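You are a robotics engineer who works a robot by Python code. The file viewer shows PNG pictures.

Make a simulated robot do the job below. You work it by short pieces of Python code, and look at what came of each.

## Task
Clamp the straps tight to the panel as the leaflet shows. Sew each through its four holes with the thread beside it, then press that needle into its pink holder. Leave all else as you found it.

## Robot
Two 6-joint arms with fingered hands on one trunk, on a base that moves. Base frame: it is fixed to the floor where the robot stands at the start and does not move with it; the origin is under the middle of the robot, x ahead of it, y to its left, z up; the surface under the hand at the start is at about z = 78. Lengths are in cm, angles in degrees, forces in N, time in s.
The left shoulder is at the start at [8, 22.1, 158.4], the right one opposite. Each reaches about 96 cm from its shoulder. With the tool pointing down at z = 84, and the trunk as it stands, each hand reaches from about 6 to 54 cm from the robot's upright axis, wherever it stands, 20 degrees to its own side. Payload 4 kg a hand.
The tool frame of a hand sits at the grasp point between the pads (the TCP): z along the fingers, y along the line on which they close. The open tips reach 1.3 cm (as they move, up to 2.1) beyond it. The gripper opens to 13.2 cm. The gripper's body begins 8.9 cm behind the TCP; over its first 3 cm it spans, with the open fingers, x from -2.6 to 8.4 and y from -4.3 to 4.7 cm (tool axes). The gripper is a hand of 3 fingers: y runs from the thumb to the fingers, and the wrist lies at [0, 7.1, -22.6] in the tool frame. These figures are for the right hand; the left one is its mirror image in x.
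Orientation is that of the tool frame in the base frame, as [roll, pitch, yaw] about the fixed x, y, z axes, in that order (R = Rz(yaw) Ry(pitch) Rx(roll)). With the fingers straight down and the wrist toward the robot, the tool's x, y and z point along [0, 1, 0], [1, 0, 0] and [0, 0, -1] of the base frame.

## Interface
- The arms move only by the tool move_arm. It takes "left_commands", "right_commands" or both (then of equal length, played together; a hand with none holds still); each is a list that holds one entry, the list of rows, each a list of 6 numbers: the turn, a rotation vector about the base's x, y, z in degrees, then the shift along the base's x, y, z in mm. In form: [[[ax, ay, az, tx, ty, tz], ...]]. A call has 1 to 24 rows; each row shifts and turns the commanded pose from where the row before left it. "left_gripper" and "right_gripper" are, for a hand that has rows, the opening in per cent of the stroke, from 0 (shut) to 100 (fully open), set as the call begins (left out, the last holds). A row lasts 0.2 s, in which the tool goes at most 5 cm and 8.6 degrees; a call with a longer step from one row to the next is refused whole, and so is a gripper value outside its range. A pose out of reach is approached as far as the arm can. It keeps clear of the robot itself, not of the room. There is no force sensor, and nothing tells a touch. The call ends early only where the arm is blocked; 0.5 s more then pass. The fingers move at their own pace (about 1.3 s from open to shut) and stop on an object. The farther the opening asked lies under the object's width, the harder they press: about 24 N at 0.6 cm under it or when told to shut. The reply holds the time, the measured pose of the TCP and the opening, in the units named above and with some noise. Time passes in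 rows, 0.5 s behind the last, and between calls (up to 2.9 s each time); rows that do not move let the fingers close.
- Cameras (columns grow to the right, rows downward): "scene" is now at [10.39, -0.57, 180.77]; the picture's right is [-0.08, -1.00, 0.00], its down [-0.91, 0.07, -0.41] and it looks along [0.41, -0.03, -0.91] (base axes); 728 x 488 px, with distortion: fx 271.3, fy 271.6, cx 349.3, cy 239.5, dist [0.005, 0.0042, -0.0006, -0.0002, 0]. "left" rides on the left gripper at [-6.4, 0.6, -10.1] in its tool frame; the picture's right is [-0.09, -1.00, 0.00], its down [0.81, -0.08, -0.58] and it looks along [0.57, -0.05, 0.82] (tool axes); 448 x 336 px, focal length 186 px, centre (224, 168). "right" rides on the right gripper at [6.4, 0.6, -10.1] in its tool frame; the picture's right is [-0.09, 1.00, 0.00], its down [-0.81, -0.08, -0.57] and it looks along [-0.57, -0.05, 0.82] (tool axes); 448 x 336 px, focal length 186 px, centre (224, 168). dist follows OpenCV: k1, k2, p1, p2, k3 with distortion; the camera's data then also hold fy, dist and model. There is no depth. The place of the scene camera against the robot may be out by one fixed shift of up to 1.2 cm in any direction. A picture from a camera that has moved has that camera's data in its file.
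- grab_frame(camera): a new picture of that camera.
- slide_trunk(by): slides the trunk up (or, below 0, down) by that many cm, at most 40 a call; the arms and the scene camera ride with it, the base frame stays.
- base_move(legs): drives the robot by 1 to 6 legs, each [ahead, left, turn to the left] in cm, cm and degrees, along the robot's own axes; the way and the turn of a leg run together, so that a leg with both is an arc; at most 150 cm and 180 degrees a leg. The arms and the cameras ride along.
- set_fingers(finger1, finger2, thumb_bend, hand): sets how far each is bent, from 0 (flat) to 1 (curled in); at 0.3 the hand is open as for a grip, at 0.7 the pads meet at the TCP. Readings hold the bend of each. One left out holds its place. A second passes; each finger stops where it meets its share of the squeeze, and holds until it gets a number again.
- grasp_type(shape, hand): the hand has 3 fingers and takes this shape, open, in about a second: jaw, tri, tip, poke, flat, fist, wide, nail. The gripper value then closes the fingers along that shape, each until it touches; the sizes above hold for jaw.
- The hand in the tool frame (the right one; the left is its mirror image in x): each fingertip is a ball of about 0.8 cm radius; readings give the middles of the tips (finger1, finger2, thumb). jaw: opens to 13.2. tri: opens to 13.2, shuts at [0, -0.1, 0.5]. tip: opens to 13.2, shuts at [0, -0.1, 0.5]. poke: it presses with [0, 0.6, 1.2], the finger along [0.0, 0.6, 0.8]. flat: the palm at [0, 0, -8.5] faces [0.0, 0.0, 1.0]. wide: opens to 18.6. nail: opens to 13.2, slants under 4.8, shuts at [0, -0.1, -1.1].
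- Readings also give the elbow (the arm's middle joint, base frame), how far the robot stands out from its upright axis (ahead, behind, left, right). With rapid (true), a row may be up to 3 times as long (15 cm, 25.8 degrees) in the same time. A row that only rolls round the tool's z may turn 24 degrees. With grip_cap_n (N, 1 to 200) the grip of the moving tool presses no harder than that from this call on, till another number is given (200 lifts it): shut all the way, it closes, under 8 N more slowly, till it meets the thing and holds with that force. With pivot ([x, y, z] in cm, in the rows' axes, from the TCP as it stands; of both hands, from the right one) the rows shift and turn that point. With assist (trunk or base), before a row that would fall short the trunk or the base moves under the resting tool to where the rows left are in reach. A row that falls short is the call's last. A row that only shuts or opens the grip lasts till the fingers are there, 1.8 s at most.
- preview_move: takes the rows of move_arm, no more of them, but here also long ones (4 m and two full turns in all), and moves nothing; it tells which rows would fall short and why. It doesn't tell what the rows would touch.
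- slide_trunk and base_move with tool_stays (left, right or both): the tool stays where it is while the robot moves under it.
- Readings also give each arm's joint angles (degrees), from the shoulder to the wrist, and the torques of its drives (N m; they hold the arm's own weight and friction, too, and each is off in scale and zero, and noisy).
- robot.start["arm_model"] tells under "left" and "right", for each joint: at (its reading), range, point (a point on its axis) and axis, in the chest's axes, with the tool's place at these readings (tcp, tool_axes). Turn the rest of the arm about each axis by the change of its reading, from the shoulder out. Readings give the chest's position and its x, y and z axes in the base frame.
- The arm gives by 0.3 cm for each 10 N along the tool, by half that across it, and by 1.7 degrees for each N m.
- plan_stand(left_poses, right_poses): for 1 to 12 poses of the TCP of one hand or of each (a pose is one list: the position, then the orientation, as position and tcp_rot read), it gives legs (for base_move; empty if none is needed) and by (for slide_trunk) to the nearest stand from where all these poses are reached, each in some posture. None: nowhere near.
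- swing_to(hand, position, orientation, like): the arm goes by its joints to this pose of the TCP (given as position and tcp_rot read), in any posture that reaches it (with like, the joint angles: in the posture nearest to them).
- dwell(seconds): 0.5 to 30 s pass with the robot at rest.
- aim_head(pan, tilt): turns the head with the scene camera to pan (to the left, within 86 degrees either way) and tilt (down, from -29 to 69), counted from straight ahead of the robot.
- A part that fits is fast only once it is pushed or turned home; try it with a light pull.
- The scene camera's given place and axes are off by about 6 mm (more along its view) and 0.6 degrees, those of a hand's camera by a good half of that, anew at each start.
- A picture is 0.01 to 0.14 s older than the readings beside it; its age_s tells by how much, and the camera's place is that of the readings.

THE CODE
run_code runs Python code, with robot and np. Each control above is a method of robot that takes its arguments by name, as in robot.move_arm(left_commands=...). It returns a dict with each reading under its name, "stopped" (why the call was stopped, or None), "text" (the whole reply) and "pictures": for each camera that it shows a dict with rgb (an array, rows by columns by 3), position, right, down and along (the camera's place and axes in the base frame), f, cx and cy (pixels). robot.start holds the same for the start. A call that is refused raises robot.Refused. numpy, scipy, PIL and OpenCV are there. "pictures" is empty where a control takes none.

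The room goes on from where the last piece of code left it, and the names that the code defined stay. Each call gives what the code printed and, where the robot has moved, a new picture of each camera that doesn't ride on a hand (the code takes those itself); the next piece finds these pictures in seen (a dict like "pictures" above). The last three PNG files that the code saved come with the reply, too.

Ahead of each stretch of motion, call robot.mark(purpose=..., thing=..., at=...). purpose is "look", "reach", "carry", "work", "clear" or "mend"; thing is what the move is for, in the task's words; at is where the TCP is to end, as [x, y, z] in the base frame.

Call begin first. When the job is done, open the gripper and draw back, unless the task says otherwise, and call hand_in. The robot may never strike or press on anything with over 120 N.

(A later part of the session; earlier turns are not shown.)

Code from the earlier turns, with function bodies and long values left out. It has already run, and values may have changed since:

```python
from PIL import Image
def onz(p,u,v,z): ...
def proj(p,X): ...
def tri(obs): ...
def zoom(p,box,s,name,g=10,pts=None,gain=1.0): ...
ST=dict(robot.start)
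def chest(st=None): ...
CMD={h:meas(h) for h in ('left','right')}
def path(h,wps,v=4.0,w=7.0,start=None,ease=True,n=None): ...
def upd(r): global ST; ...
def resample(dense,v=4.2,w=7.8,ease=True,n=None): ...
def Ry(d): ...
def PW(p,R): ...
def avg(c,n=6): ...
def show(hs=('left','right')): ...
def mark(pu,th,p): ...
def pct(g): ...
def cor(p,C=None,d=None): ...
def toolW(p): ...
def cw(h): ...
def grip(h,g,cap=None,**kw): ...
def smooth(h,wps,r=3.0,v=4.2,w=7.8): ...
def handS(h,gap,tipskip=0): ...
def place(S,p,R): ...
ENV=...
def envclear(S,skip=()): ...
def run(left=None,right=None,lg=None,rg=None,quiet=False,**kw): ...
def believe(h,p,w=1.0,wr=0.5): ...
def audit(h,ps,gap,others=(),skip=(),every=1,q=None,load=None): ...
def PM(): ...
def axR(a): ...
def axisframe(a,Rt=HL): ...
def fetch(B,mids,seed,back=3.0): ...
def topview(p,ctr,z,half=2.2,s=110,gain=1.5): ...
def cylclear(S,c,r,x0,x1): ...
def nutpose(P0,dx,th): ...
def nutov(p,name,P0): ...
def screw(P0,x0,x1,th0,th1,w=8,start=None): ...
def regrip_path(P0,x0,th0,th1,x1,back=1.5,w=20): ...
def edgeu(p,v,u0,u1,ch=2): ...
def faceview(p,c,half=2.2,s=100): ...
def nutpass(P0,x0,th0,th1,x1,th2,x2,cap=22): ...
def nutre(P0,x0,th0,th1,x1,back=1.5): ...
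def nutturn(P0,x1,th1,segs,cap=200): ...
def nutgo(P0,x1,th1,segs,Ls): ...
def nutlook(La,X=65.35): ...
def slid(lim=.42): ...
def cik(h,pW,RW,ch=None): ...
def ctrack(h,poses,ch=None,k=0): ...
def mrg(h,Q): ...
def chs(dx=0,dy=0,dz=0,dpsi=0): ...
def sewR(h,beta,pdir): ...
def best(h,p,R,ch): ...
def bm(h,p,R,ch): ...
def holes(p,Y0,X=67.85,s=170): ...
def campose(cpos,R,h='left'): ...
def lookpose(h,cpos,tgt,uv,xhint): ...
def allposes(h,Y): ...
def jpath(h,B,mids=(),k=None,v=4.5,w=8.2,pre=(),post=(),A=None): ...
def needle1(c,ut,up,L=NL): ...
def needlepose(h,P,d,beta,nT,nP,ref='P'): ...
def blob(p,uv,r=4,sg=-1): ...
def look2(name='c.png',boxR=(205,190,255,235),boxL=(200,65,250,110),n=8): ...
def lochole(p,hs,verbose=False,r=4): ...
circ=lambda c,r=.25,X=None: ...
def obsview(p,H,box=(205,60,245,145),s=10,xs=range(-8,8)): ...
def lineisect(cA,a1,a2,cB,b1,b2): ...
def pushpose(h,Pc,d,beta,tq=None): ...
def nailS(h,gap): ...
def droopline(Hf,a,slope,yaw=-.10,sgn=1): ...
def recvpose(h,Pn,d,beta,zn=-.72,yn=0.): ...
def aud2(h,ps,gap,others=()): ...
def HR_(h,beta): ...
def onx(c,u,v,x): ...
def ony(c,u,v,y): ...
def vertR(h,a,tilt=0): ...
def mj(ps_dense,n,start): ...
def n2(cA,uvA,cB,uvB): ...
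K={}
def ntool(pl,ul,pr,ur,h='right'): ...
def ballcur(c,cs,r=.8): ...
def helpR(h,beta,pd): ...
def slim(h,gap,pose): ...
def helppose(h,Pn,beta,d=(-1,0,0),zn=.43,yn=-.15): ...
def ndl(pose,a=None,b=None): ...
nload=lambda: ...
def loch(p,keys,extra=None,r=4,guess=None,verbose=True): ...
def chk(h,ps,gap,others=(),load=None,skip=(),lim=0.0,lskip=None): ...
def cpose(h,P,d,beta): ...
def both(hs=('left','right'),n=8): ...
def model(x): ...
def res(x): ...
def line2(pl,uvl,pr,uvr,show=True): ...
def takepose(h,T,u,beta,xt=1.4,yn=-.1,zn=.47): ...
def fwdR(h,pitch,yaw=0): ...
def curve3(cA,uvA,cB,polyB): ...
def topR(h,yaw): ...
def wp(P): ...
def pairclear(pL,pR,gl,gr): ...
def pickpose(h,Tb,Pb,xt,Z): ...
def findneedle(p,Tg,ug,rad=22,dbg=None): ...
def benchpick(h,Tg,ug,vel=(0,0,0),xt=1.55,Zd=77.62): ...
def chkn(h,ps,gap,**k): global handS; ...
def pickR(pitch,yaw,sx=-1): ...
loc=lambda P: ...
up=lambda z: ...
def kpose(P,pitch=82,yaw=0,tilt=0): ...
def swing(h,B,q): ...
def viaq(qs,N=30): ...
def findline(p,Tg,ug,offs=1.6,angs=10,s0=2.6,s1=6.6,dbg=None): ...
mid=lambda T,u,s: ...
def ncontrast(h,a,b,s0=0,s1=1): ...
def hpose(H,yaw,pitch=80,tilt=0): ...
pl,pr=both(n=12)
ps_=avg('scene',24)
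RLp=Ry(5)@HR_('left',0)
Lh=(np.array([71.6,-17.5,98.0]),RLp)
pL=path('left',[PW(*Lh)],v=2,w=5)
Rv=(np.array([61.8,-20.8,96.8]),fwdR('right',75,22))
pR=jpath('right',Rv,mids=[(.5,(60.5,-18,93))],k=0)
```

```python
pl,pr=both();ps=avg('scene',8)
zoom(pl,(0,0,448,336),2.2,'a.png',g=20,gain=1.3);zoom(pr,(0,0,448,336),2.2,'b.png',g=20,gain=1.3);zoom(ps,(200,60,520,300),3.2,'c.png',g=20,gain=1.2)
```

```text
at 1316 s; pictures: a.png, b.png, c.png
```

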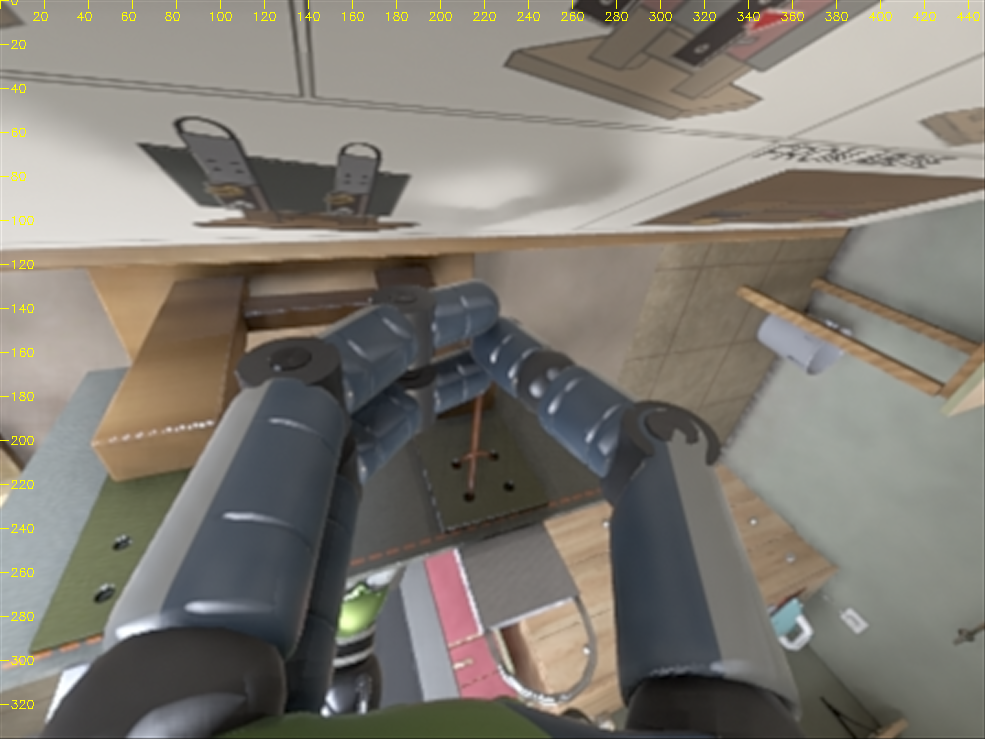

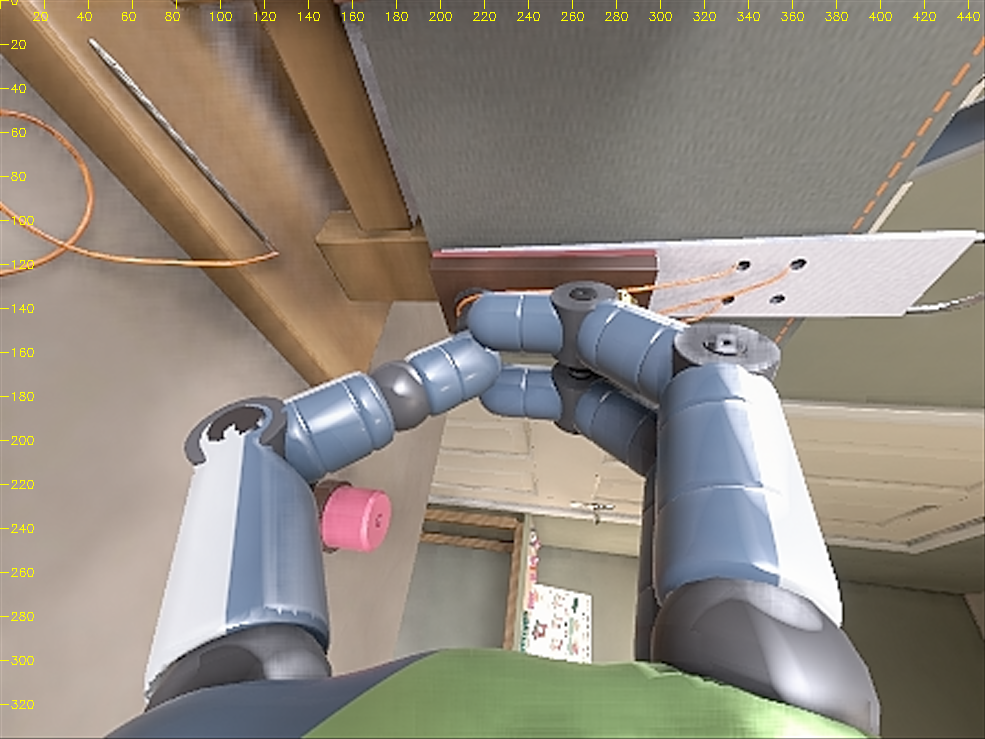

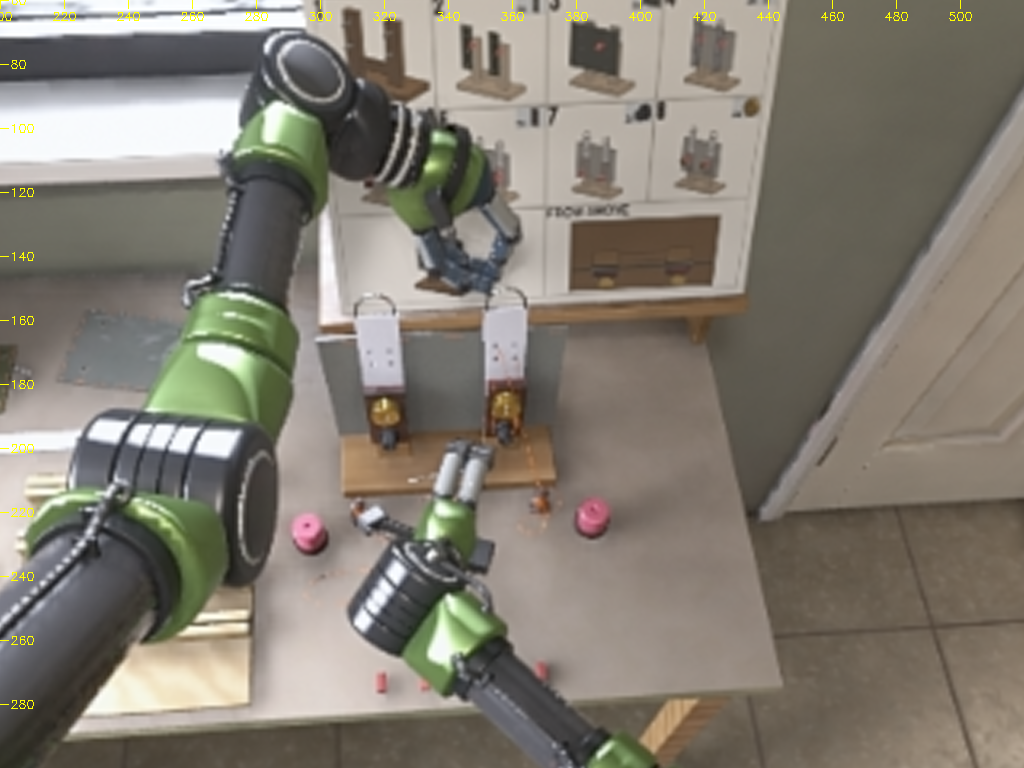

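```python
print(len(pL),len(pR),wp(pL[-1])[0],wp(pR[-1])[0])
print(chk('left',pL,2.4),chk('right',pR,3.0));print(pairclear(pL,pR,2.4,3.0))
print(chk('right',[CMD['right']],13.2))
print(ENV)
zoom(pl,(180,150,270,250),10,'a.png',g=10,gain=1.8)
```

```text
6 14 [ 71.6 -17.5  98. ] [ 61.8 -20.8  96.8]
left 6 rows env (np.float64(1.06), 'stripR', array([ 71.6, -17.5,  98. ])) other 9.0 load (9, '') margin 25 err 0.00
right 14 rows env (np.float64(1.4), 'nutR', array([ 62.5, -15.8,  89. ])) other 9.0 load (9, '') margin 28 err 0.00
True True
[10.5, 8.5, 7.1, 6.8, 7.2, 7.3, 7.3, 7.4, 7.5, 7.3, 7.2, 7.1, 6.9, 6.9]
right 1 rows env (np.float64(1.72), 'nutR', array([ 62.7, -15.8,  88.8])) other 9.0 load (9, '') margin 43 err 0.00
True
{'table': ((39.3, -46, 73), (100, 150, 78)), 'jigbase': ((64.7, -24.7, 78), (74, -0.7, 79.7)), 'postL': ((68.75, -8.7, 79), (70.8, -4.7, 94.4)), 'postR': ((68.75, -20.7, 79), (70.8, -16.7, 94.4)), 'bar': ((68.8, -17, 81), (70.8, -8, 84.3)), 'pinLu': ((65.4, -7, 92.2), (69, -6.4, 92.8)), 'pinLl': ((65.4, -7, 87.2), (69, -6.4, 87.8)), 'pinRu': ((65.4, -19, 92.2), (69, -18.4, 92.8)), 'pinRl': ((65.4, -19, 87.2), (69, -18.4, 87.8)), 'holdL': ((58, 1.2, 78), (61.5, 4.7, 81.4)), 'holdR': ((58, -29.8, 78), (61.4, -26.4, 81.4)), 'bobL': ((60.8, -3.6, 78), (63.2, -1.2, 81.8)), 'bobR': ((60.8, -24.2, 78), (63.2, -21.8, 81.8)), 'shelf': ((75.5, -47, 78), (90, 0, 92.7)), 'rack': ((41, 8.6, 78), (69, 34, 78.6)), 'rails': ((48.3, 8.6, 78), (69, 34, 80.45)), 'stripL': ((68.4, -9, 86), (68.75, -4.4, 100.6)), 'stripR': ((68.4, -21, 86), (68.75, -16.4, 100.6)), 'panelJ': ((68.15, -24.3, 85.4), (68.47, -1.1, 101.1)), 'strapR': ((67.85, -20.6, 85.8), (68.2, -16.5, 105.8)), 'strapL': ((67.85, -8.899999999999999, 85.8), (68.2, -4.8, 105.8)), 'stackL': ((66.85, -8.7, 85.6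), (68.2, -4.7, 94.4)), 'stackR': ((66.85, -20.7, 85.6), (68.2, -16.7, 94.4)), 'capL': ((65, -7.5, 86.6), (66.7, -5.9, 88.3)), 'capR': ((65, -19.5, 86.6), (66.7, -17.9, 88.3)), 'nutR': ((65.2, np.float64(-20.09), np.float64(91.07)), (66.7, np.float64(-17.290000000000003), np.float64(93.87))), 'nutL': ((65.3, np.float64(-8.08), np.float64(91.05999999999999)), (66.8, np.float64(-5.279999999999999), np.float64(93.86))), 'ring1R': ((67.85, -20.25, 105), (68.2, -16.85, 106.6)), 'ring2R': ((67.85, -19.6, 105), (68.2, -17.5, 107.35)), 'ring1L': ((67.85, -8.549999999999999, 105), (68.2, -5.1499999999999995, 106.6)), 'ring2L': ((67.85, -7.8999999999999995, 105), (68.2, -5.8, 107.35))}
at 1316 s; pictures: a.png
```

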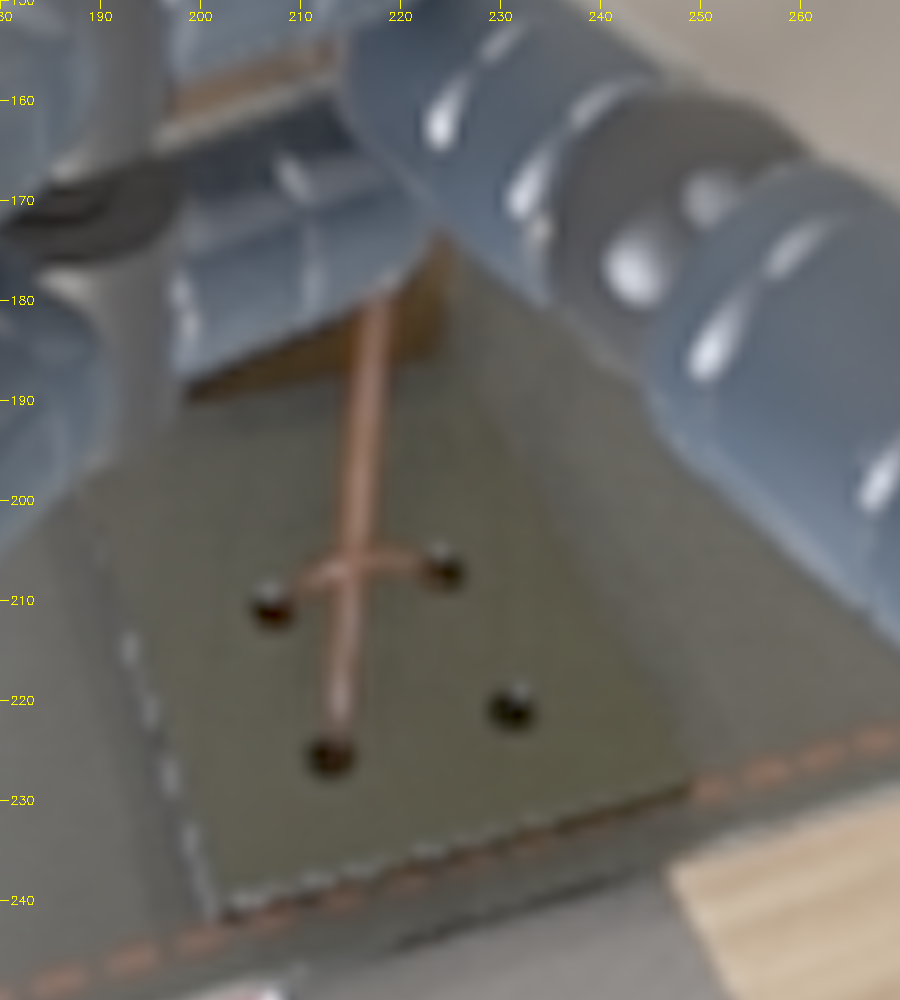

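```python
mark('mend','right thread (loop caught on the cap)',(61.8,-20.8,96.8))
upd(robot.grasp_type(shape='jaw',hand='right'))
run(left=pL,right=pR,lg=pct(2.4),rg=pct(3.0),grip_cap_n=6)
pl,pr=both();K['f1l'],K['f1r']=pl,pr
zoom(pl,(130,70,330,270),5,'a.png',g=10,gain=1.6);zoom(pr,(120,60,340,280),4.5,'b.png',g=10,gain=1.2)
```

```text
t 1320.8
left W [ 71.56 -17.49  97.85] err [-0.04  0.01 -0.15] rot err [-0.08 -0.06  0.4 ] gap 2.31 q [-19.   45.1  57.2  39.1 -91.1 115. ]
right W [ 61.56 -20.78  96.85] err [-0.24  0.02  0.05] rot err [-0.04 -0.22 -0.35] gap 2.97 q [  2.2 -11.9 107.   75.4 -65.6  20.2]
at 1321 s; pictures: scene, a.png, b.png
```

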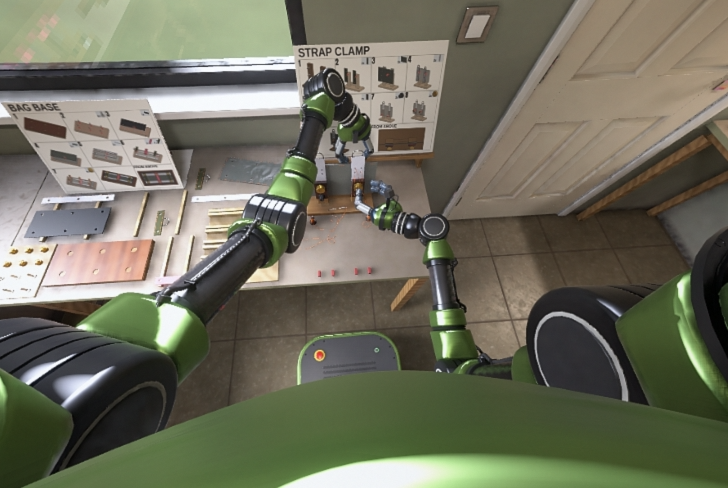

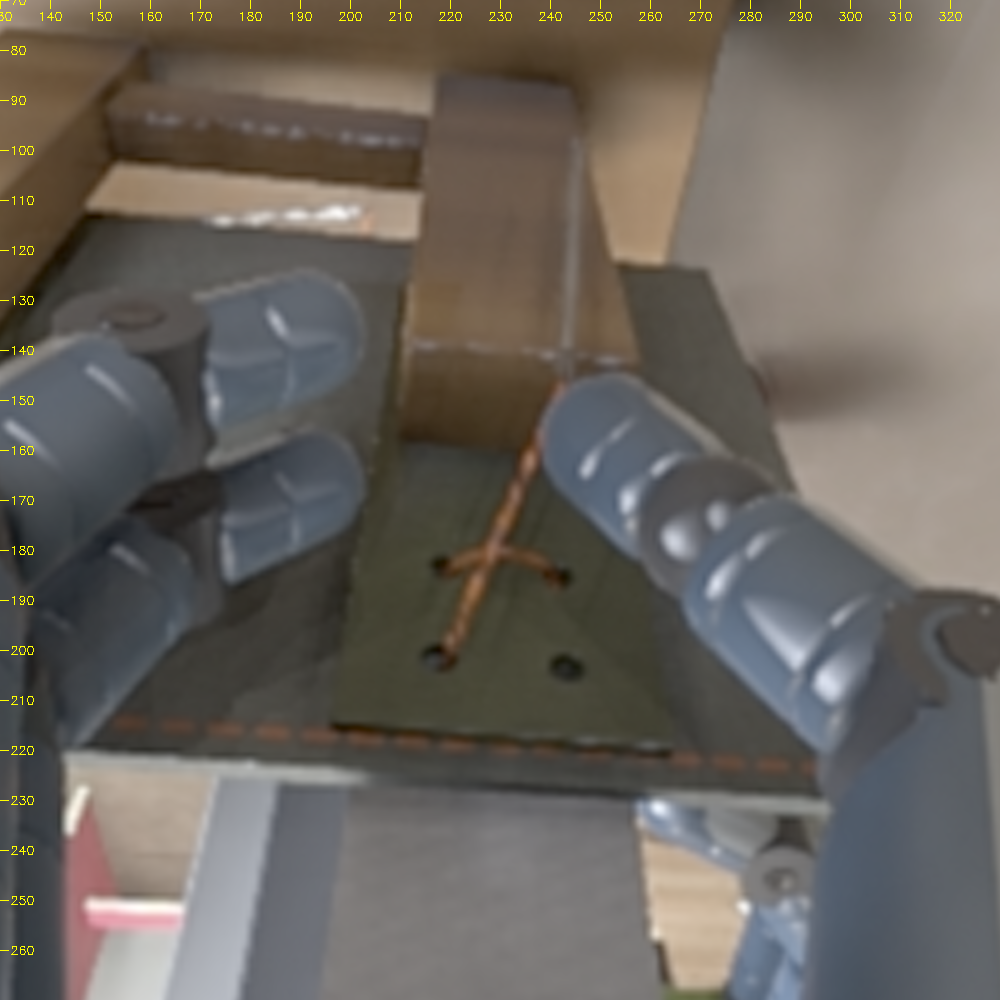

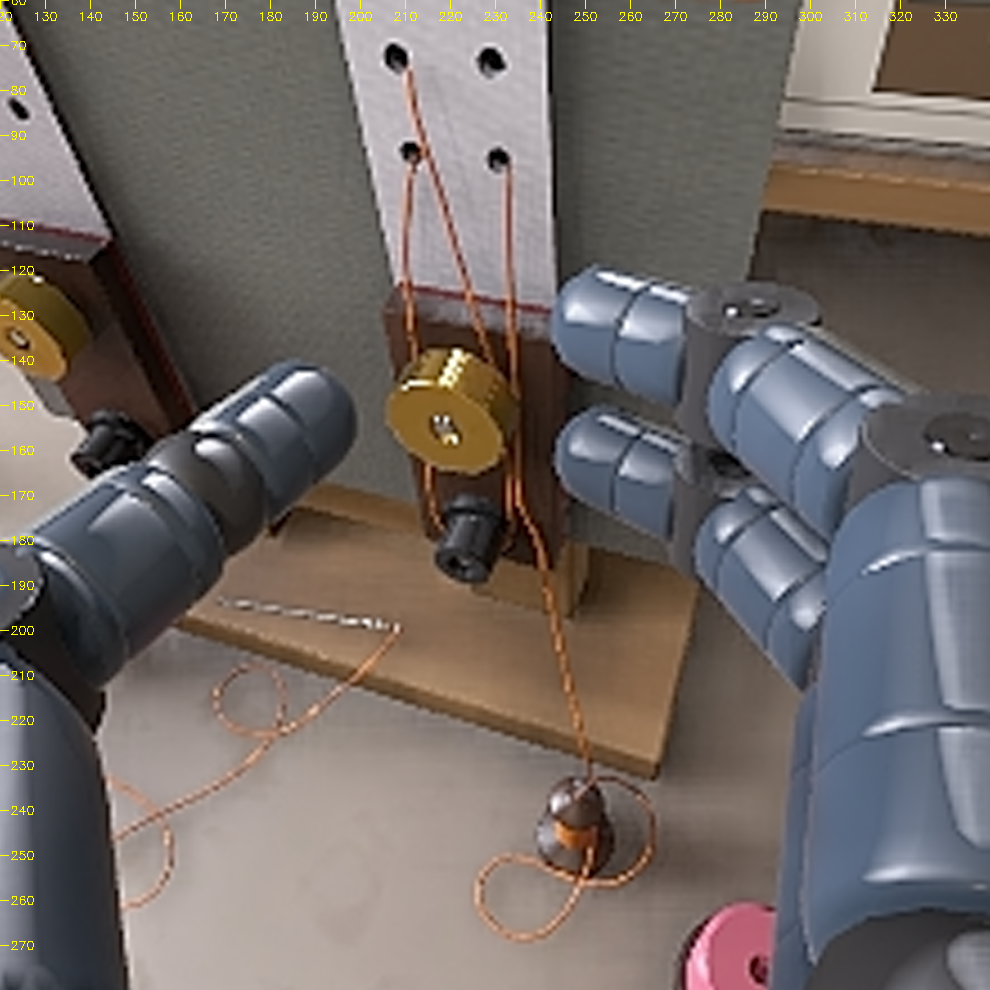

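```python
o=loch(pl,['bRa','bRb','bRc','bRd'],r=3)
c=cor(pl);print(toolW(pl)[0])
zoom(pl,(205,80,275,170),11,'a.png',g=5,gain=1.8)
print(onz(c,243,141,94.3),onx(c,243,141,70.85),onx(c,242,147,70.6),onx(c,245,98,70.95),onx(c,245,90,70.95))
print(proj(c,[[70.8,-16.7,94.3],[70.8,-20.7,94.3],[68.73,-16.7,94.3]]))
print(ST['left_fingertips'])
p,R=cw('left');print(R)
```

```text
locate [-0.11 -0.01  0.1  -0.02  0.01 -0.  ] res px [-0.1  0.3 -0.3  0.1  0.6 -0.1 -0.1 -0.1]
[ 71.45 -17.5   97.95]
[ 70.77 -19.45  94.3 ] [ 70.85 -19.43  94.43] [ 70.6  -19.35  94.95] [ 70.95 -20.4   84.47] [ 70.95 -20.66  81.33]
[[209.93 137.7 ]
 [257.8  142.07]
 [208.68 157.75]]
[[-1.21, 2.01, 0.5], [1.21, 1.97, 0.49], [0.02, -2.11, 0.38]]
[[-1.   -0.   -0.09]
 [-0.    1.    0.  ]
 [ 0.09 -0.   -1.  ]]
at 1321 s; pictures: a.png
```

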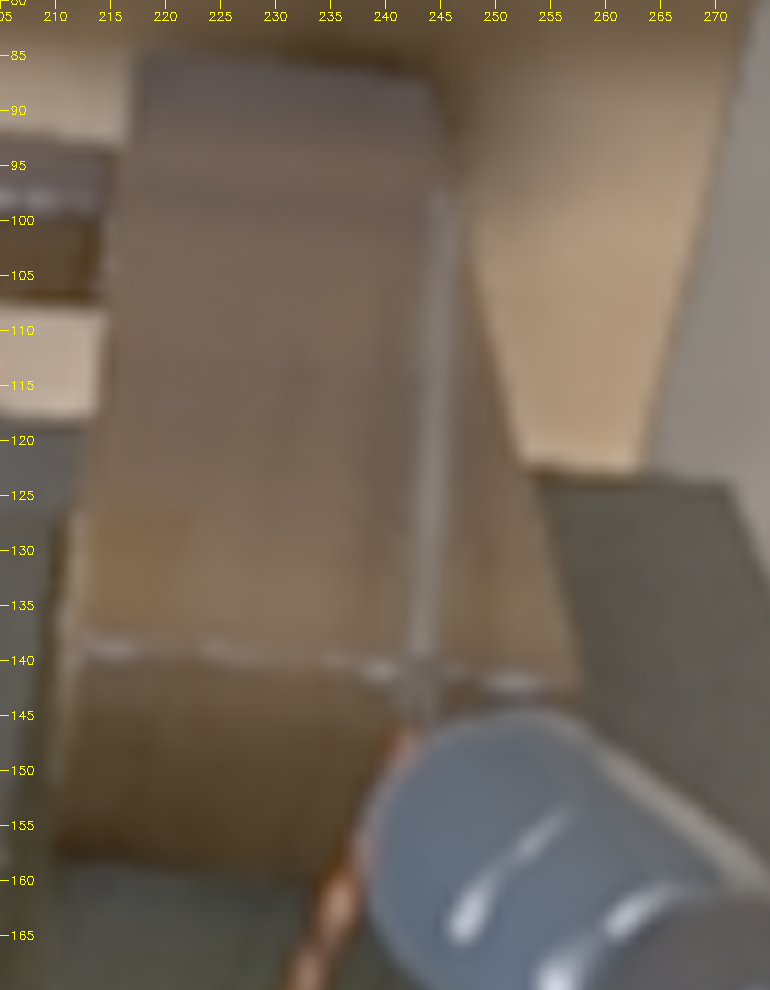

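```python
believe('left',pl)
B=(np.array([70.9,-19.15,95.7]),RLp)
ps=smooth('left',[((71.4,-19.1,97.6),RLp),B],r=1,v=1.5)
assert chk('left',ps,2.4,lim=-0.1)
mark('mend','right thread behind hole a',B[0])
run(left=ps)
pl=avg('left',8);K['f2l']=pl
o=loch(pl,['bRa','bRc','bRd'],r=3);c=cor(pl);print(toolW(pl)[0])
zoom(pl,(160,90,300,230),7,'a.png',g=10,gain=1.7)
```

```text
left 4 rows env (np.float64(0.11), 'stripR', array([ 70.9, -19.2,  95.7])) other 9.0 load (9, '') margin 25 err 0.00
t 1322.5
left W [ 70.92 -19.15  95.9 ] err [ 0.02 -0.    0.2 ] rot err [-0.13  0.01 -0.16] gap 2.31 q [-20.6  44.9  53.8  38.9 -87.8 113.6]
locate [ 0.01  0.02 -0.05  0.02 -0.01  0.02] res px [ 0.   0.1  0.4  0.5 -0.5 -1. ]
[ 70.94 -19.14  95.86]
at 1323 s; pictures: scene, a.png
```

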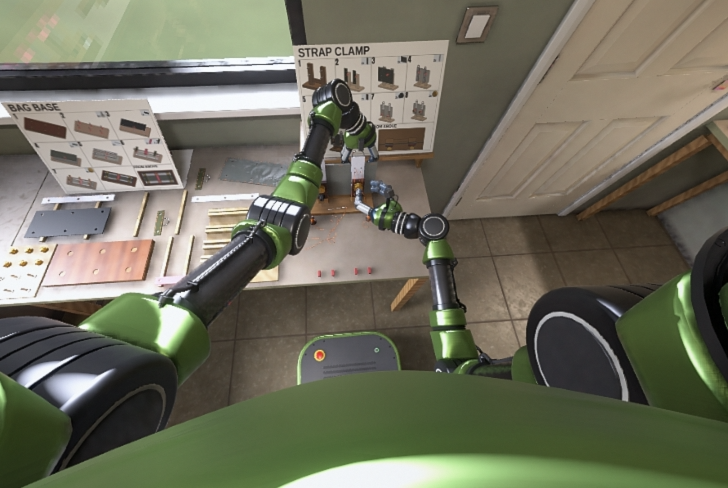

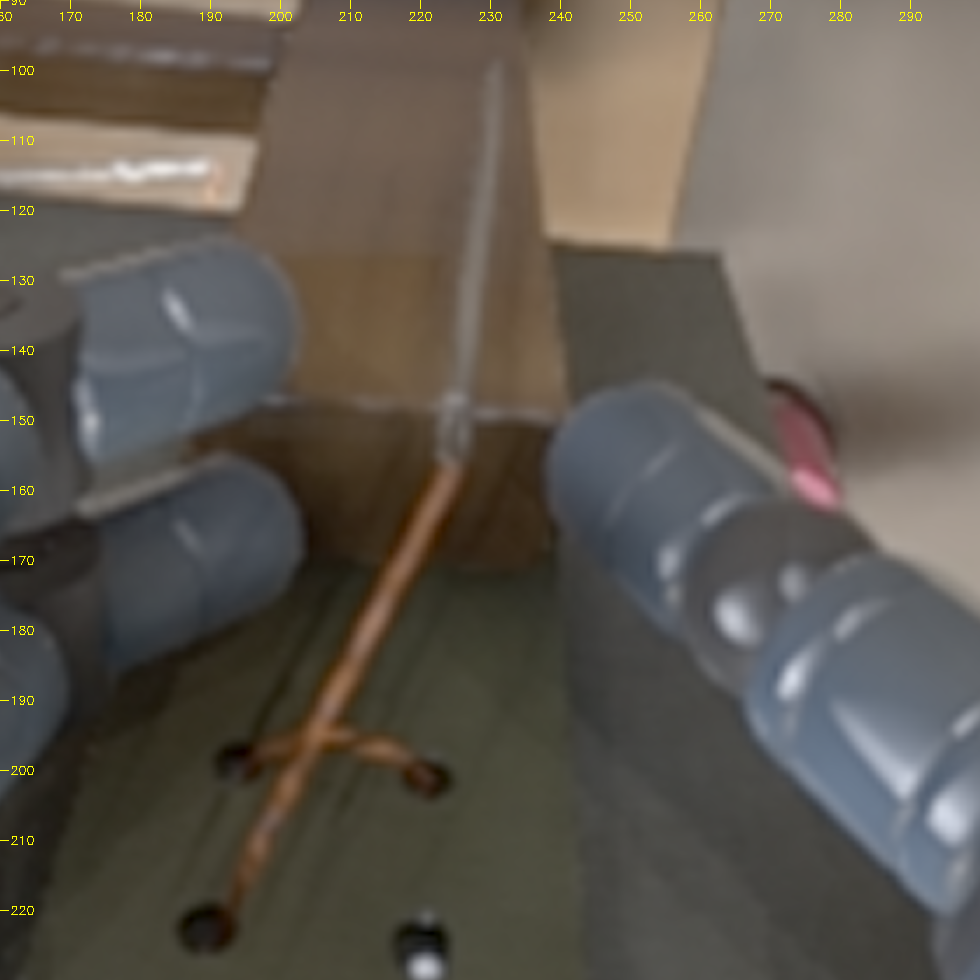

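```python
print(tri([(cor(K['f1l']),242.3,146.5),(c,224.3,156.5)]),tri([(cor(K['f1l']),245,97),(c,230.5,99)]))
p,R=cw('left')
run(left=[PW(p+[0,0,-0.12],R)],quiet=True)
grip('left',0,cap=6)
pl=avg('left',8);K['f3l']=pl
zoom(pl,(160,90,300,230),7,'a.png',g=10,gain=1.7)
```

```text
(array([ 70.34, -19.48,  94.59]), [[0.4, 0.8], [-0.5, -0.9]]) (array([ 72.21, -19.89,  88.08]), [[0.1, 0.7], [-0.1, -0.8]])
t 1327.1 gap 0.16 [[-1.27, 0.43, 0.58], [1.23, 0.71, 0.5], [0.0, -1.42, 0.52]] [0.71, 0.7, 0.67]
at 1327 s; pictures: scene, a.png
```

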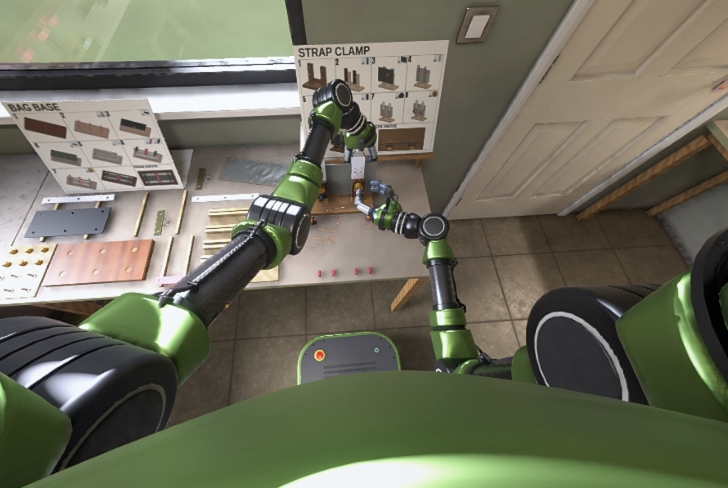

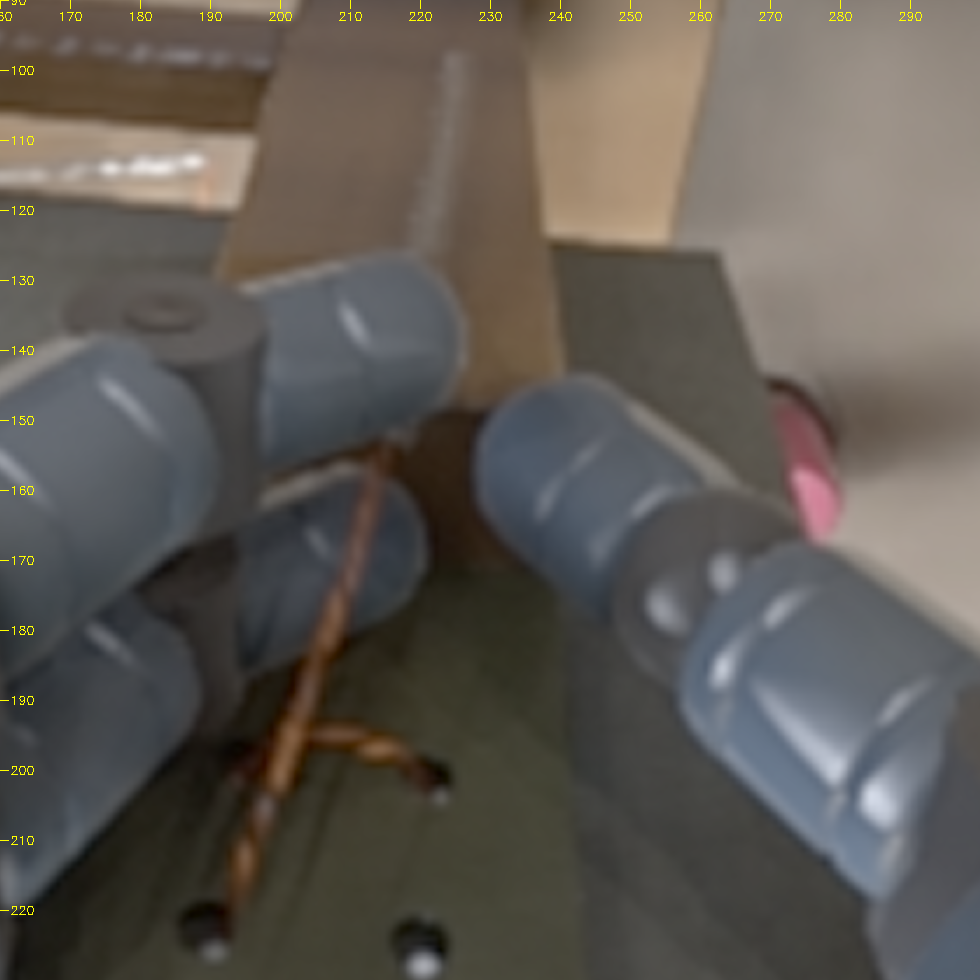

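```python
r=upd(robot.grab_frame(camera='left'));print(r['text'][:1500])
pl=avg('left',8);K['f4l']=pl
zoom(pl,(160,90,300,230),7,'a.png',g=10,gain=1.7)
```

```text
taken
at 1330 s; pictures: a.png
```

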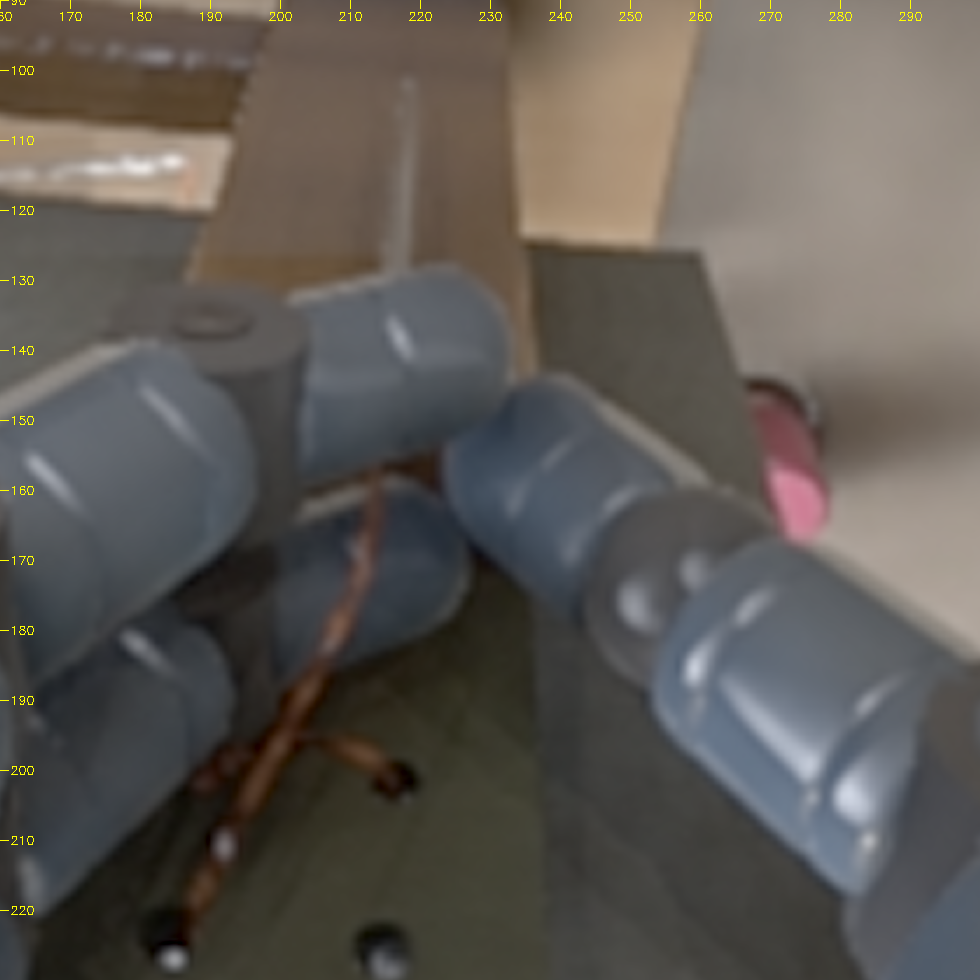

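```python
R15=Ry(3)@HR_('left',15)
B=(np.array([70.85,-17.35,96.1]),R15)
ps=smooth('left',[(np.array([70.95,-18.6,96.2]),Ry(4)@HR_('left',6)),B],r=1,v=0.6,w=4)
assert chk('left',ps,0,lim=-0.15);print(chk('left',[ps[-1]],1.4,lim=-0.15))
run(left=ps,quiet=True)
pl=avg('left',4);zoom(pl,(160,90,300,230),7,'a.png',g=10,gain=1.7)
grip('left',1.4,cap=6)
pl=avg('left',8);K['f5l']=pl
zoom(pl,(160,90,300,230),7,'b.png',g=10,gain=1.7)
```

```text
left 5 rows env (np.float64(0.01), 'postR', array([ 70.9, -19.1,  95.7])) other 9.0 load (9, '') margin 29 err 0.00
left 1 rows env (np.float64(0.05), 'postR', array([ 70.9, -18.2,  95.8])) other 9.0 load (9, '') margin 29 err 0.00
True
t 1336.0 gap 1.34 [[-1.14, 1.47, 0.45], [1.24, 1.52, 0.58], [-0.02, -1.55, 0.4]] [0.66, 0.66, 0.66]
at 1336 s; pictures: scene, a.png, b.png
```

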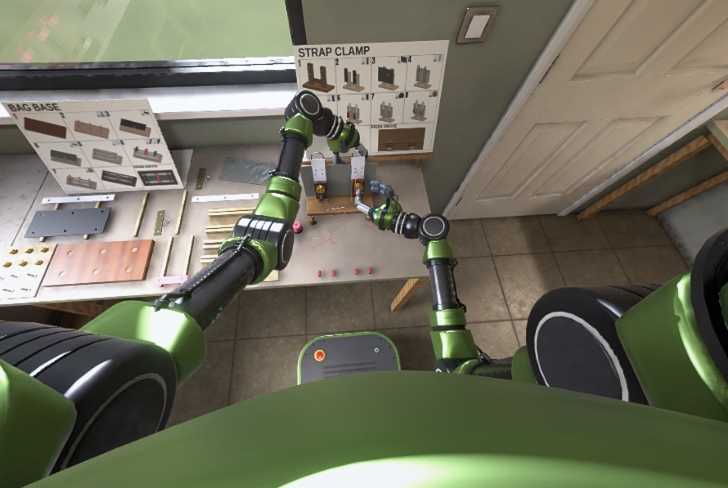

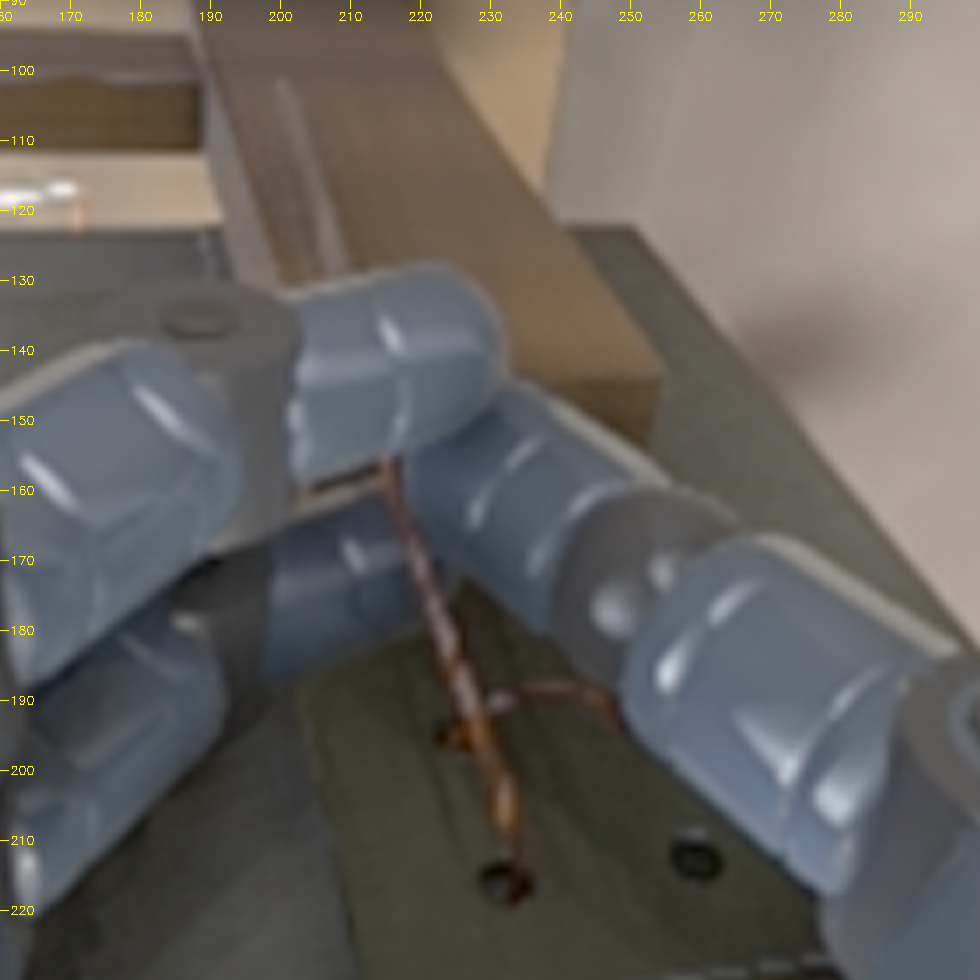

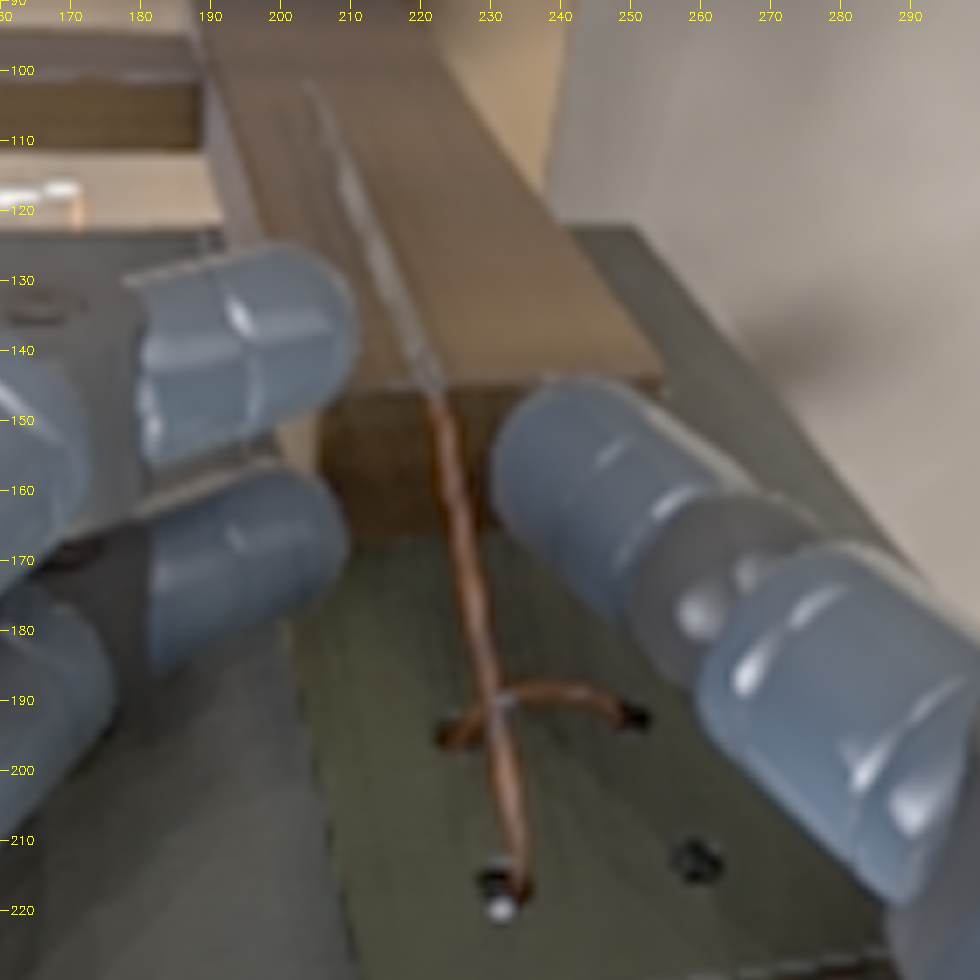

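```python
grip('left',0,cap=7)
r=run(left=[CMD['left']]*2,quiet=True);print(ST['left_finger_gap'],ST['left_fingertips'])
pl=avg('left',8);K['f6l']=pl
zoom(pl,(160,90,300,230),7,'b.png',g=10,gain=1.7)
```

```text
t 1340.2 gap 0.0 [[-1.24, 0.36, 0.54], [1.28, 0.44, 0.57], [0.06, -0.48, 0.53]] [0.71, 0.71, 0.7]
0.0 [[-1.17, 0.32, 0.56], [1.19, 0.33, 0.43], [-0.01, -0.32, 0.41]]
at 1341 s; pictures: scene, b.png
```

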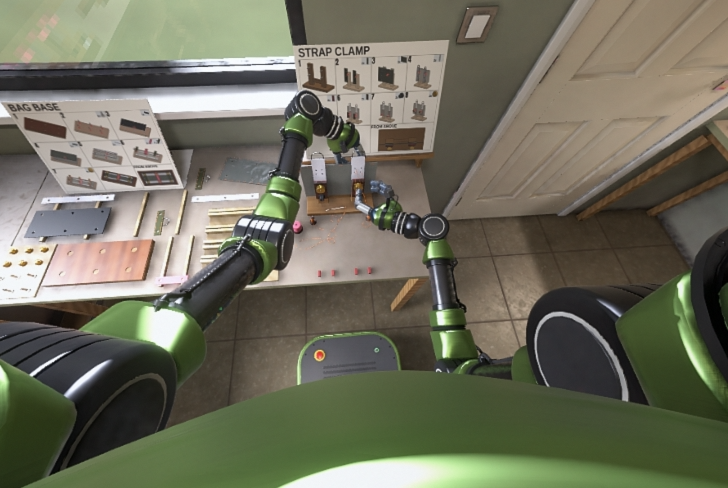

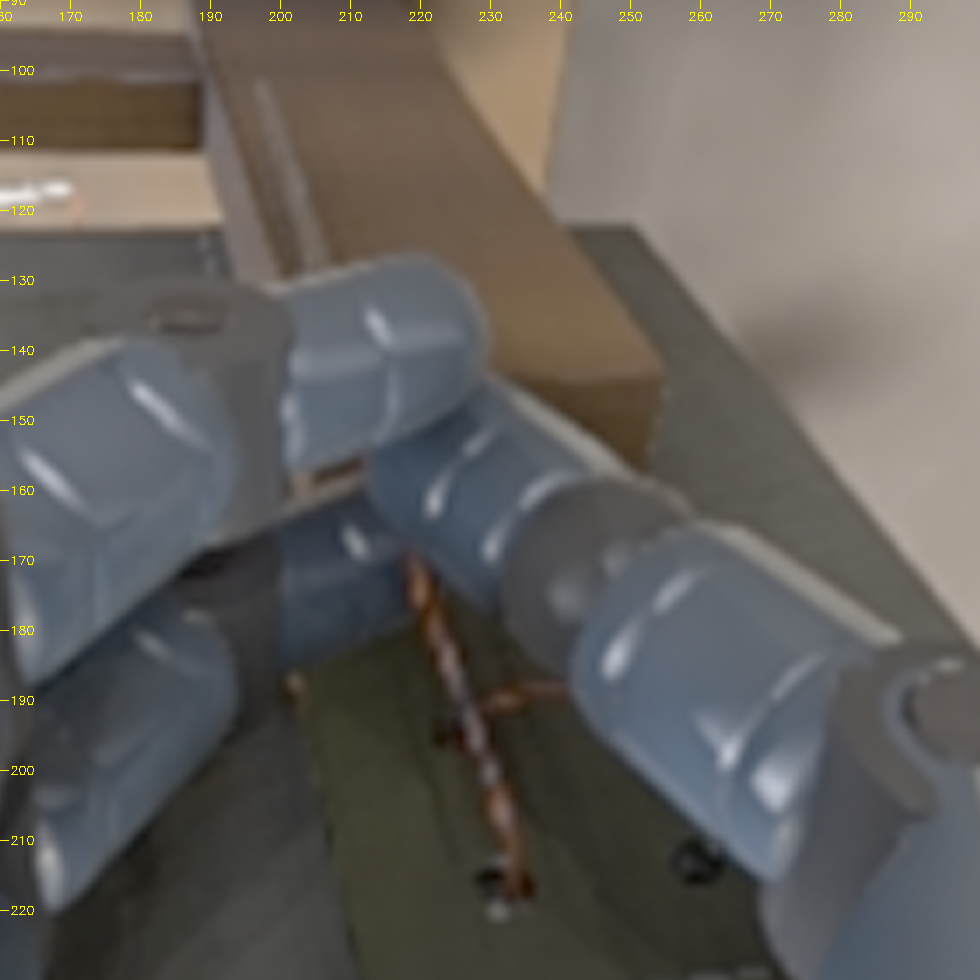

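```python
off=np.array([0.6,0.05,0.2]);H=np.array([68.73,-17.6,99.1])
wps=[(H+3.5*np.array([np.cos(a),0,-np.sin(a)])+off,R15) for a in np.radians([50,35,20,8])]+[(np.array([71.8,-17.55,98.9]),R15),(np.array([70.9,-17.55,98.9]),R15)]
ps=resample([PW(*x) for x in [cw('left')]+wps],v=0.7)
assert chk('left',ps,0,lim=-0.1)
mark('mend','right thread: feed slack through hole a',wps[-1][0])
run(left=ps)
pl,pr=both();K['f7l'],K['f7r']=pl,pr
zoom(pl,(150,80,310,240),6,'a.png',g=10,gain=1.6);zoom(pr,(160,50,300,210),6.5,'b.png',g=10,gain=1.2)
```

```text
left 9 rows env (np.float64(0.12), 'stripR', array([ 70.9, -17.5,  98.9])) other 9.0 load (9, '') margin 27 err 0.01
t 1343.1
left W [ 70.92 -17.5   99.04] err [0.02 0.05 0.14] rot err [0.2  0.06 0.17] gap 0.0 q [-14.6  39.   65.8  53.1 -89.  112.3]
at 1343 s; pictures: scene, a.png, b.png
```

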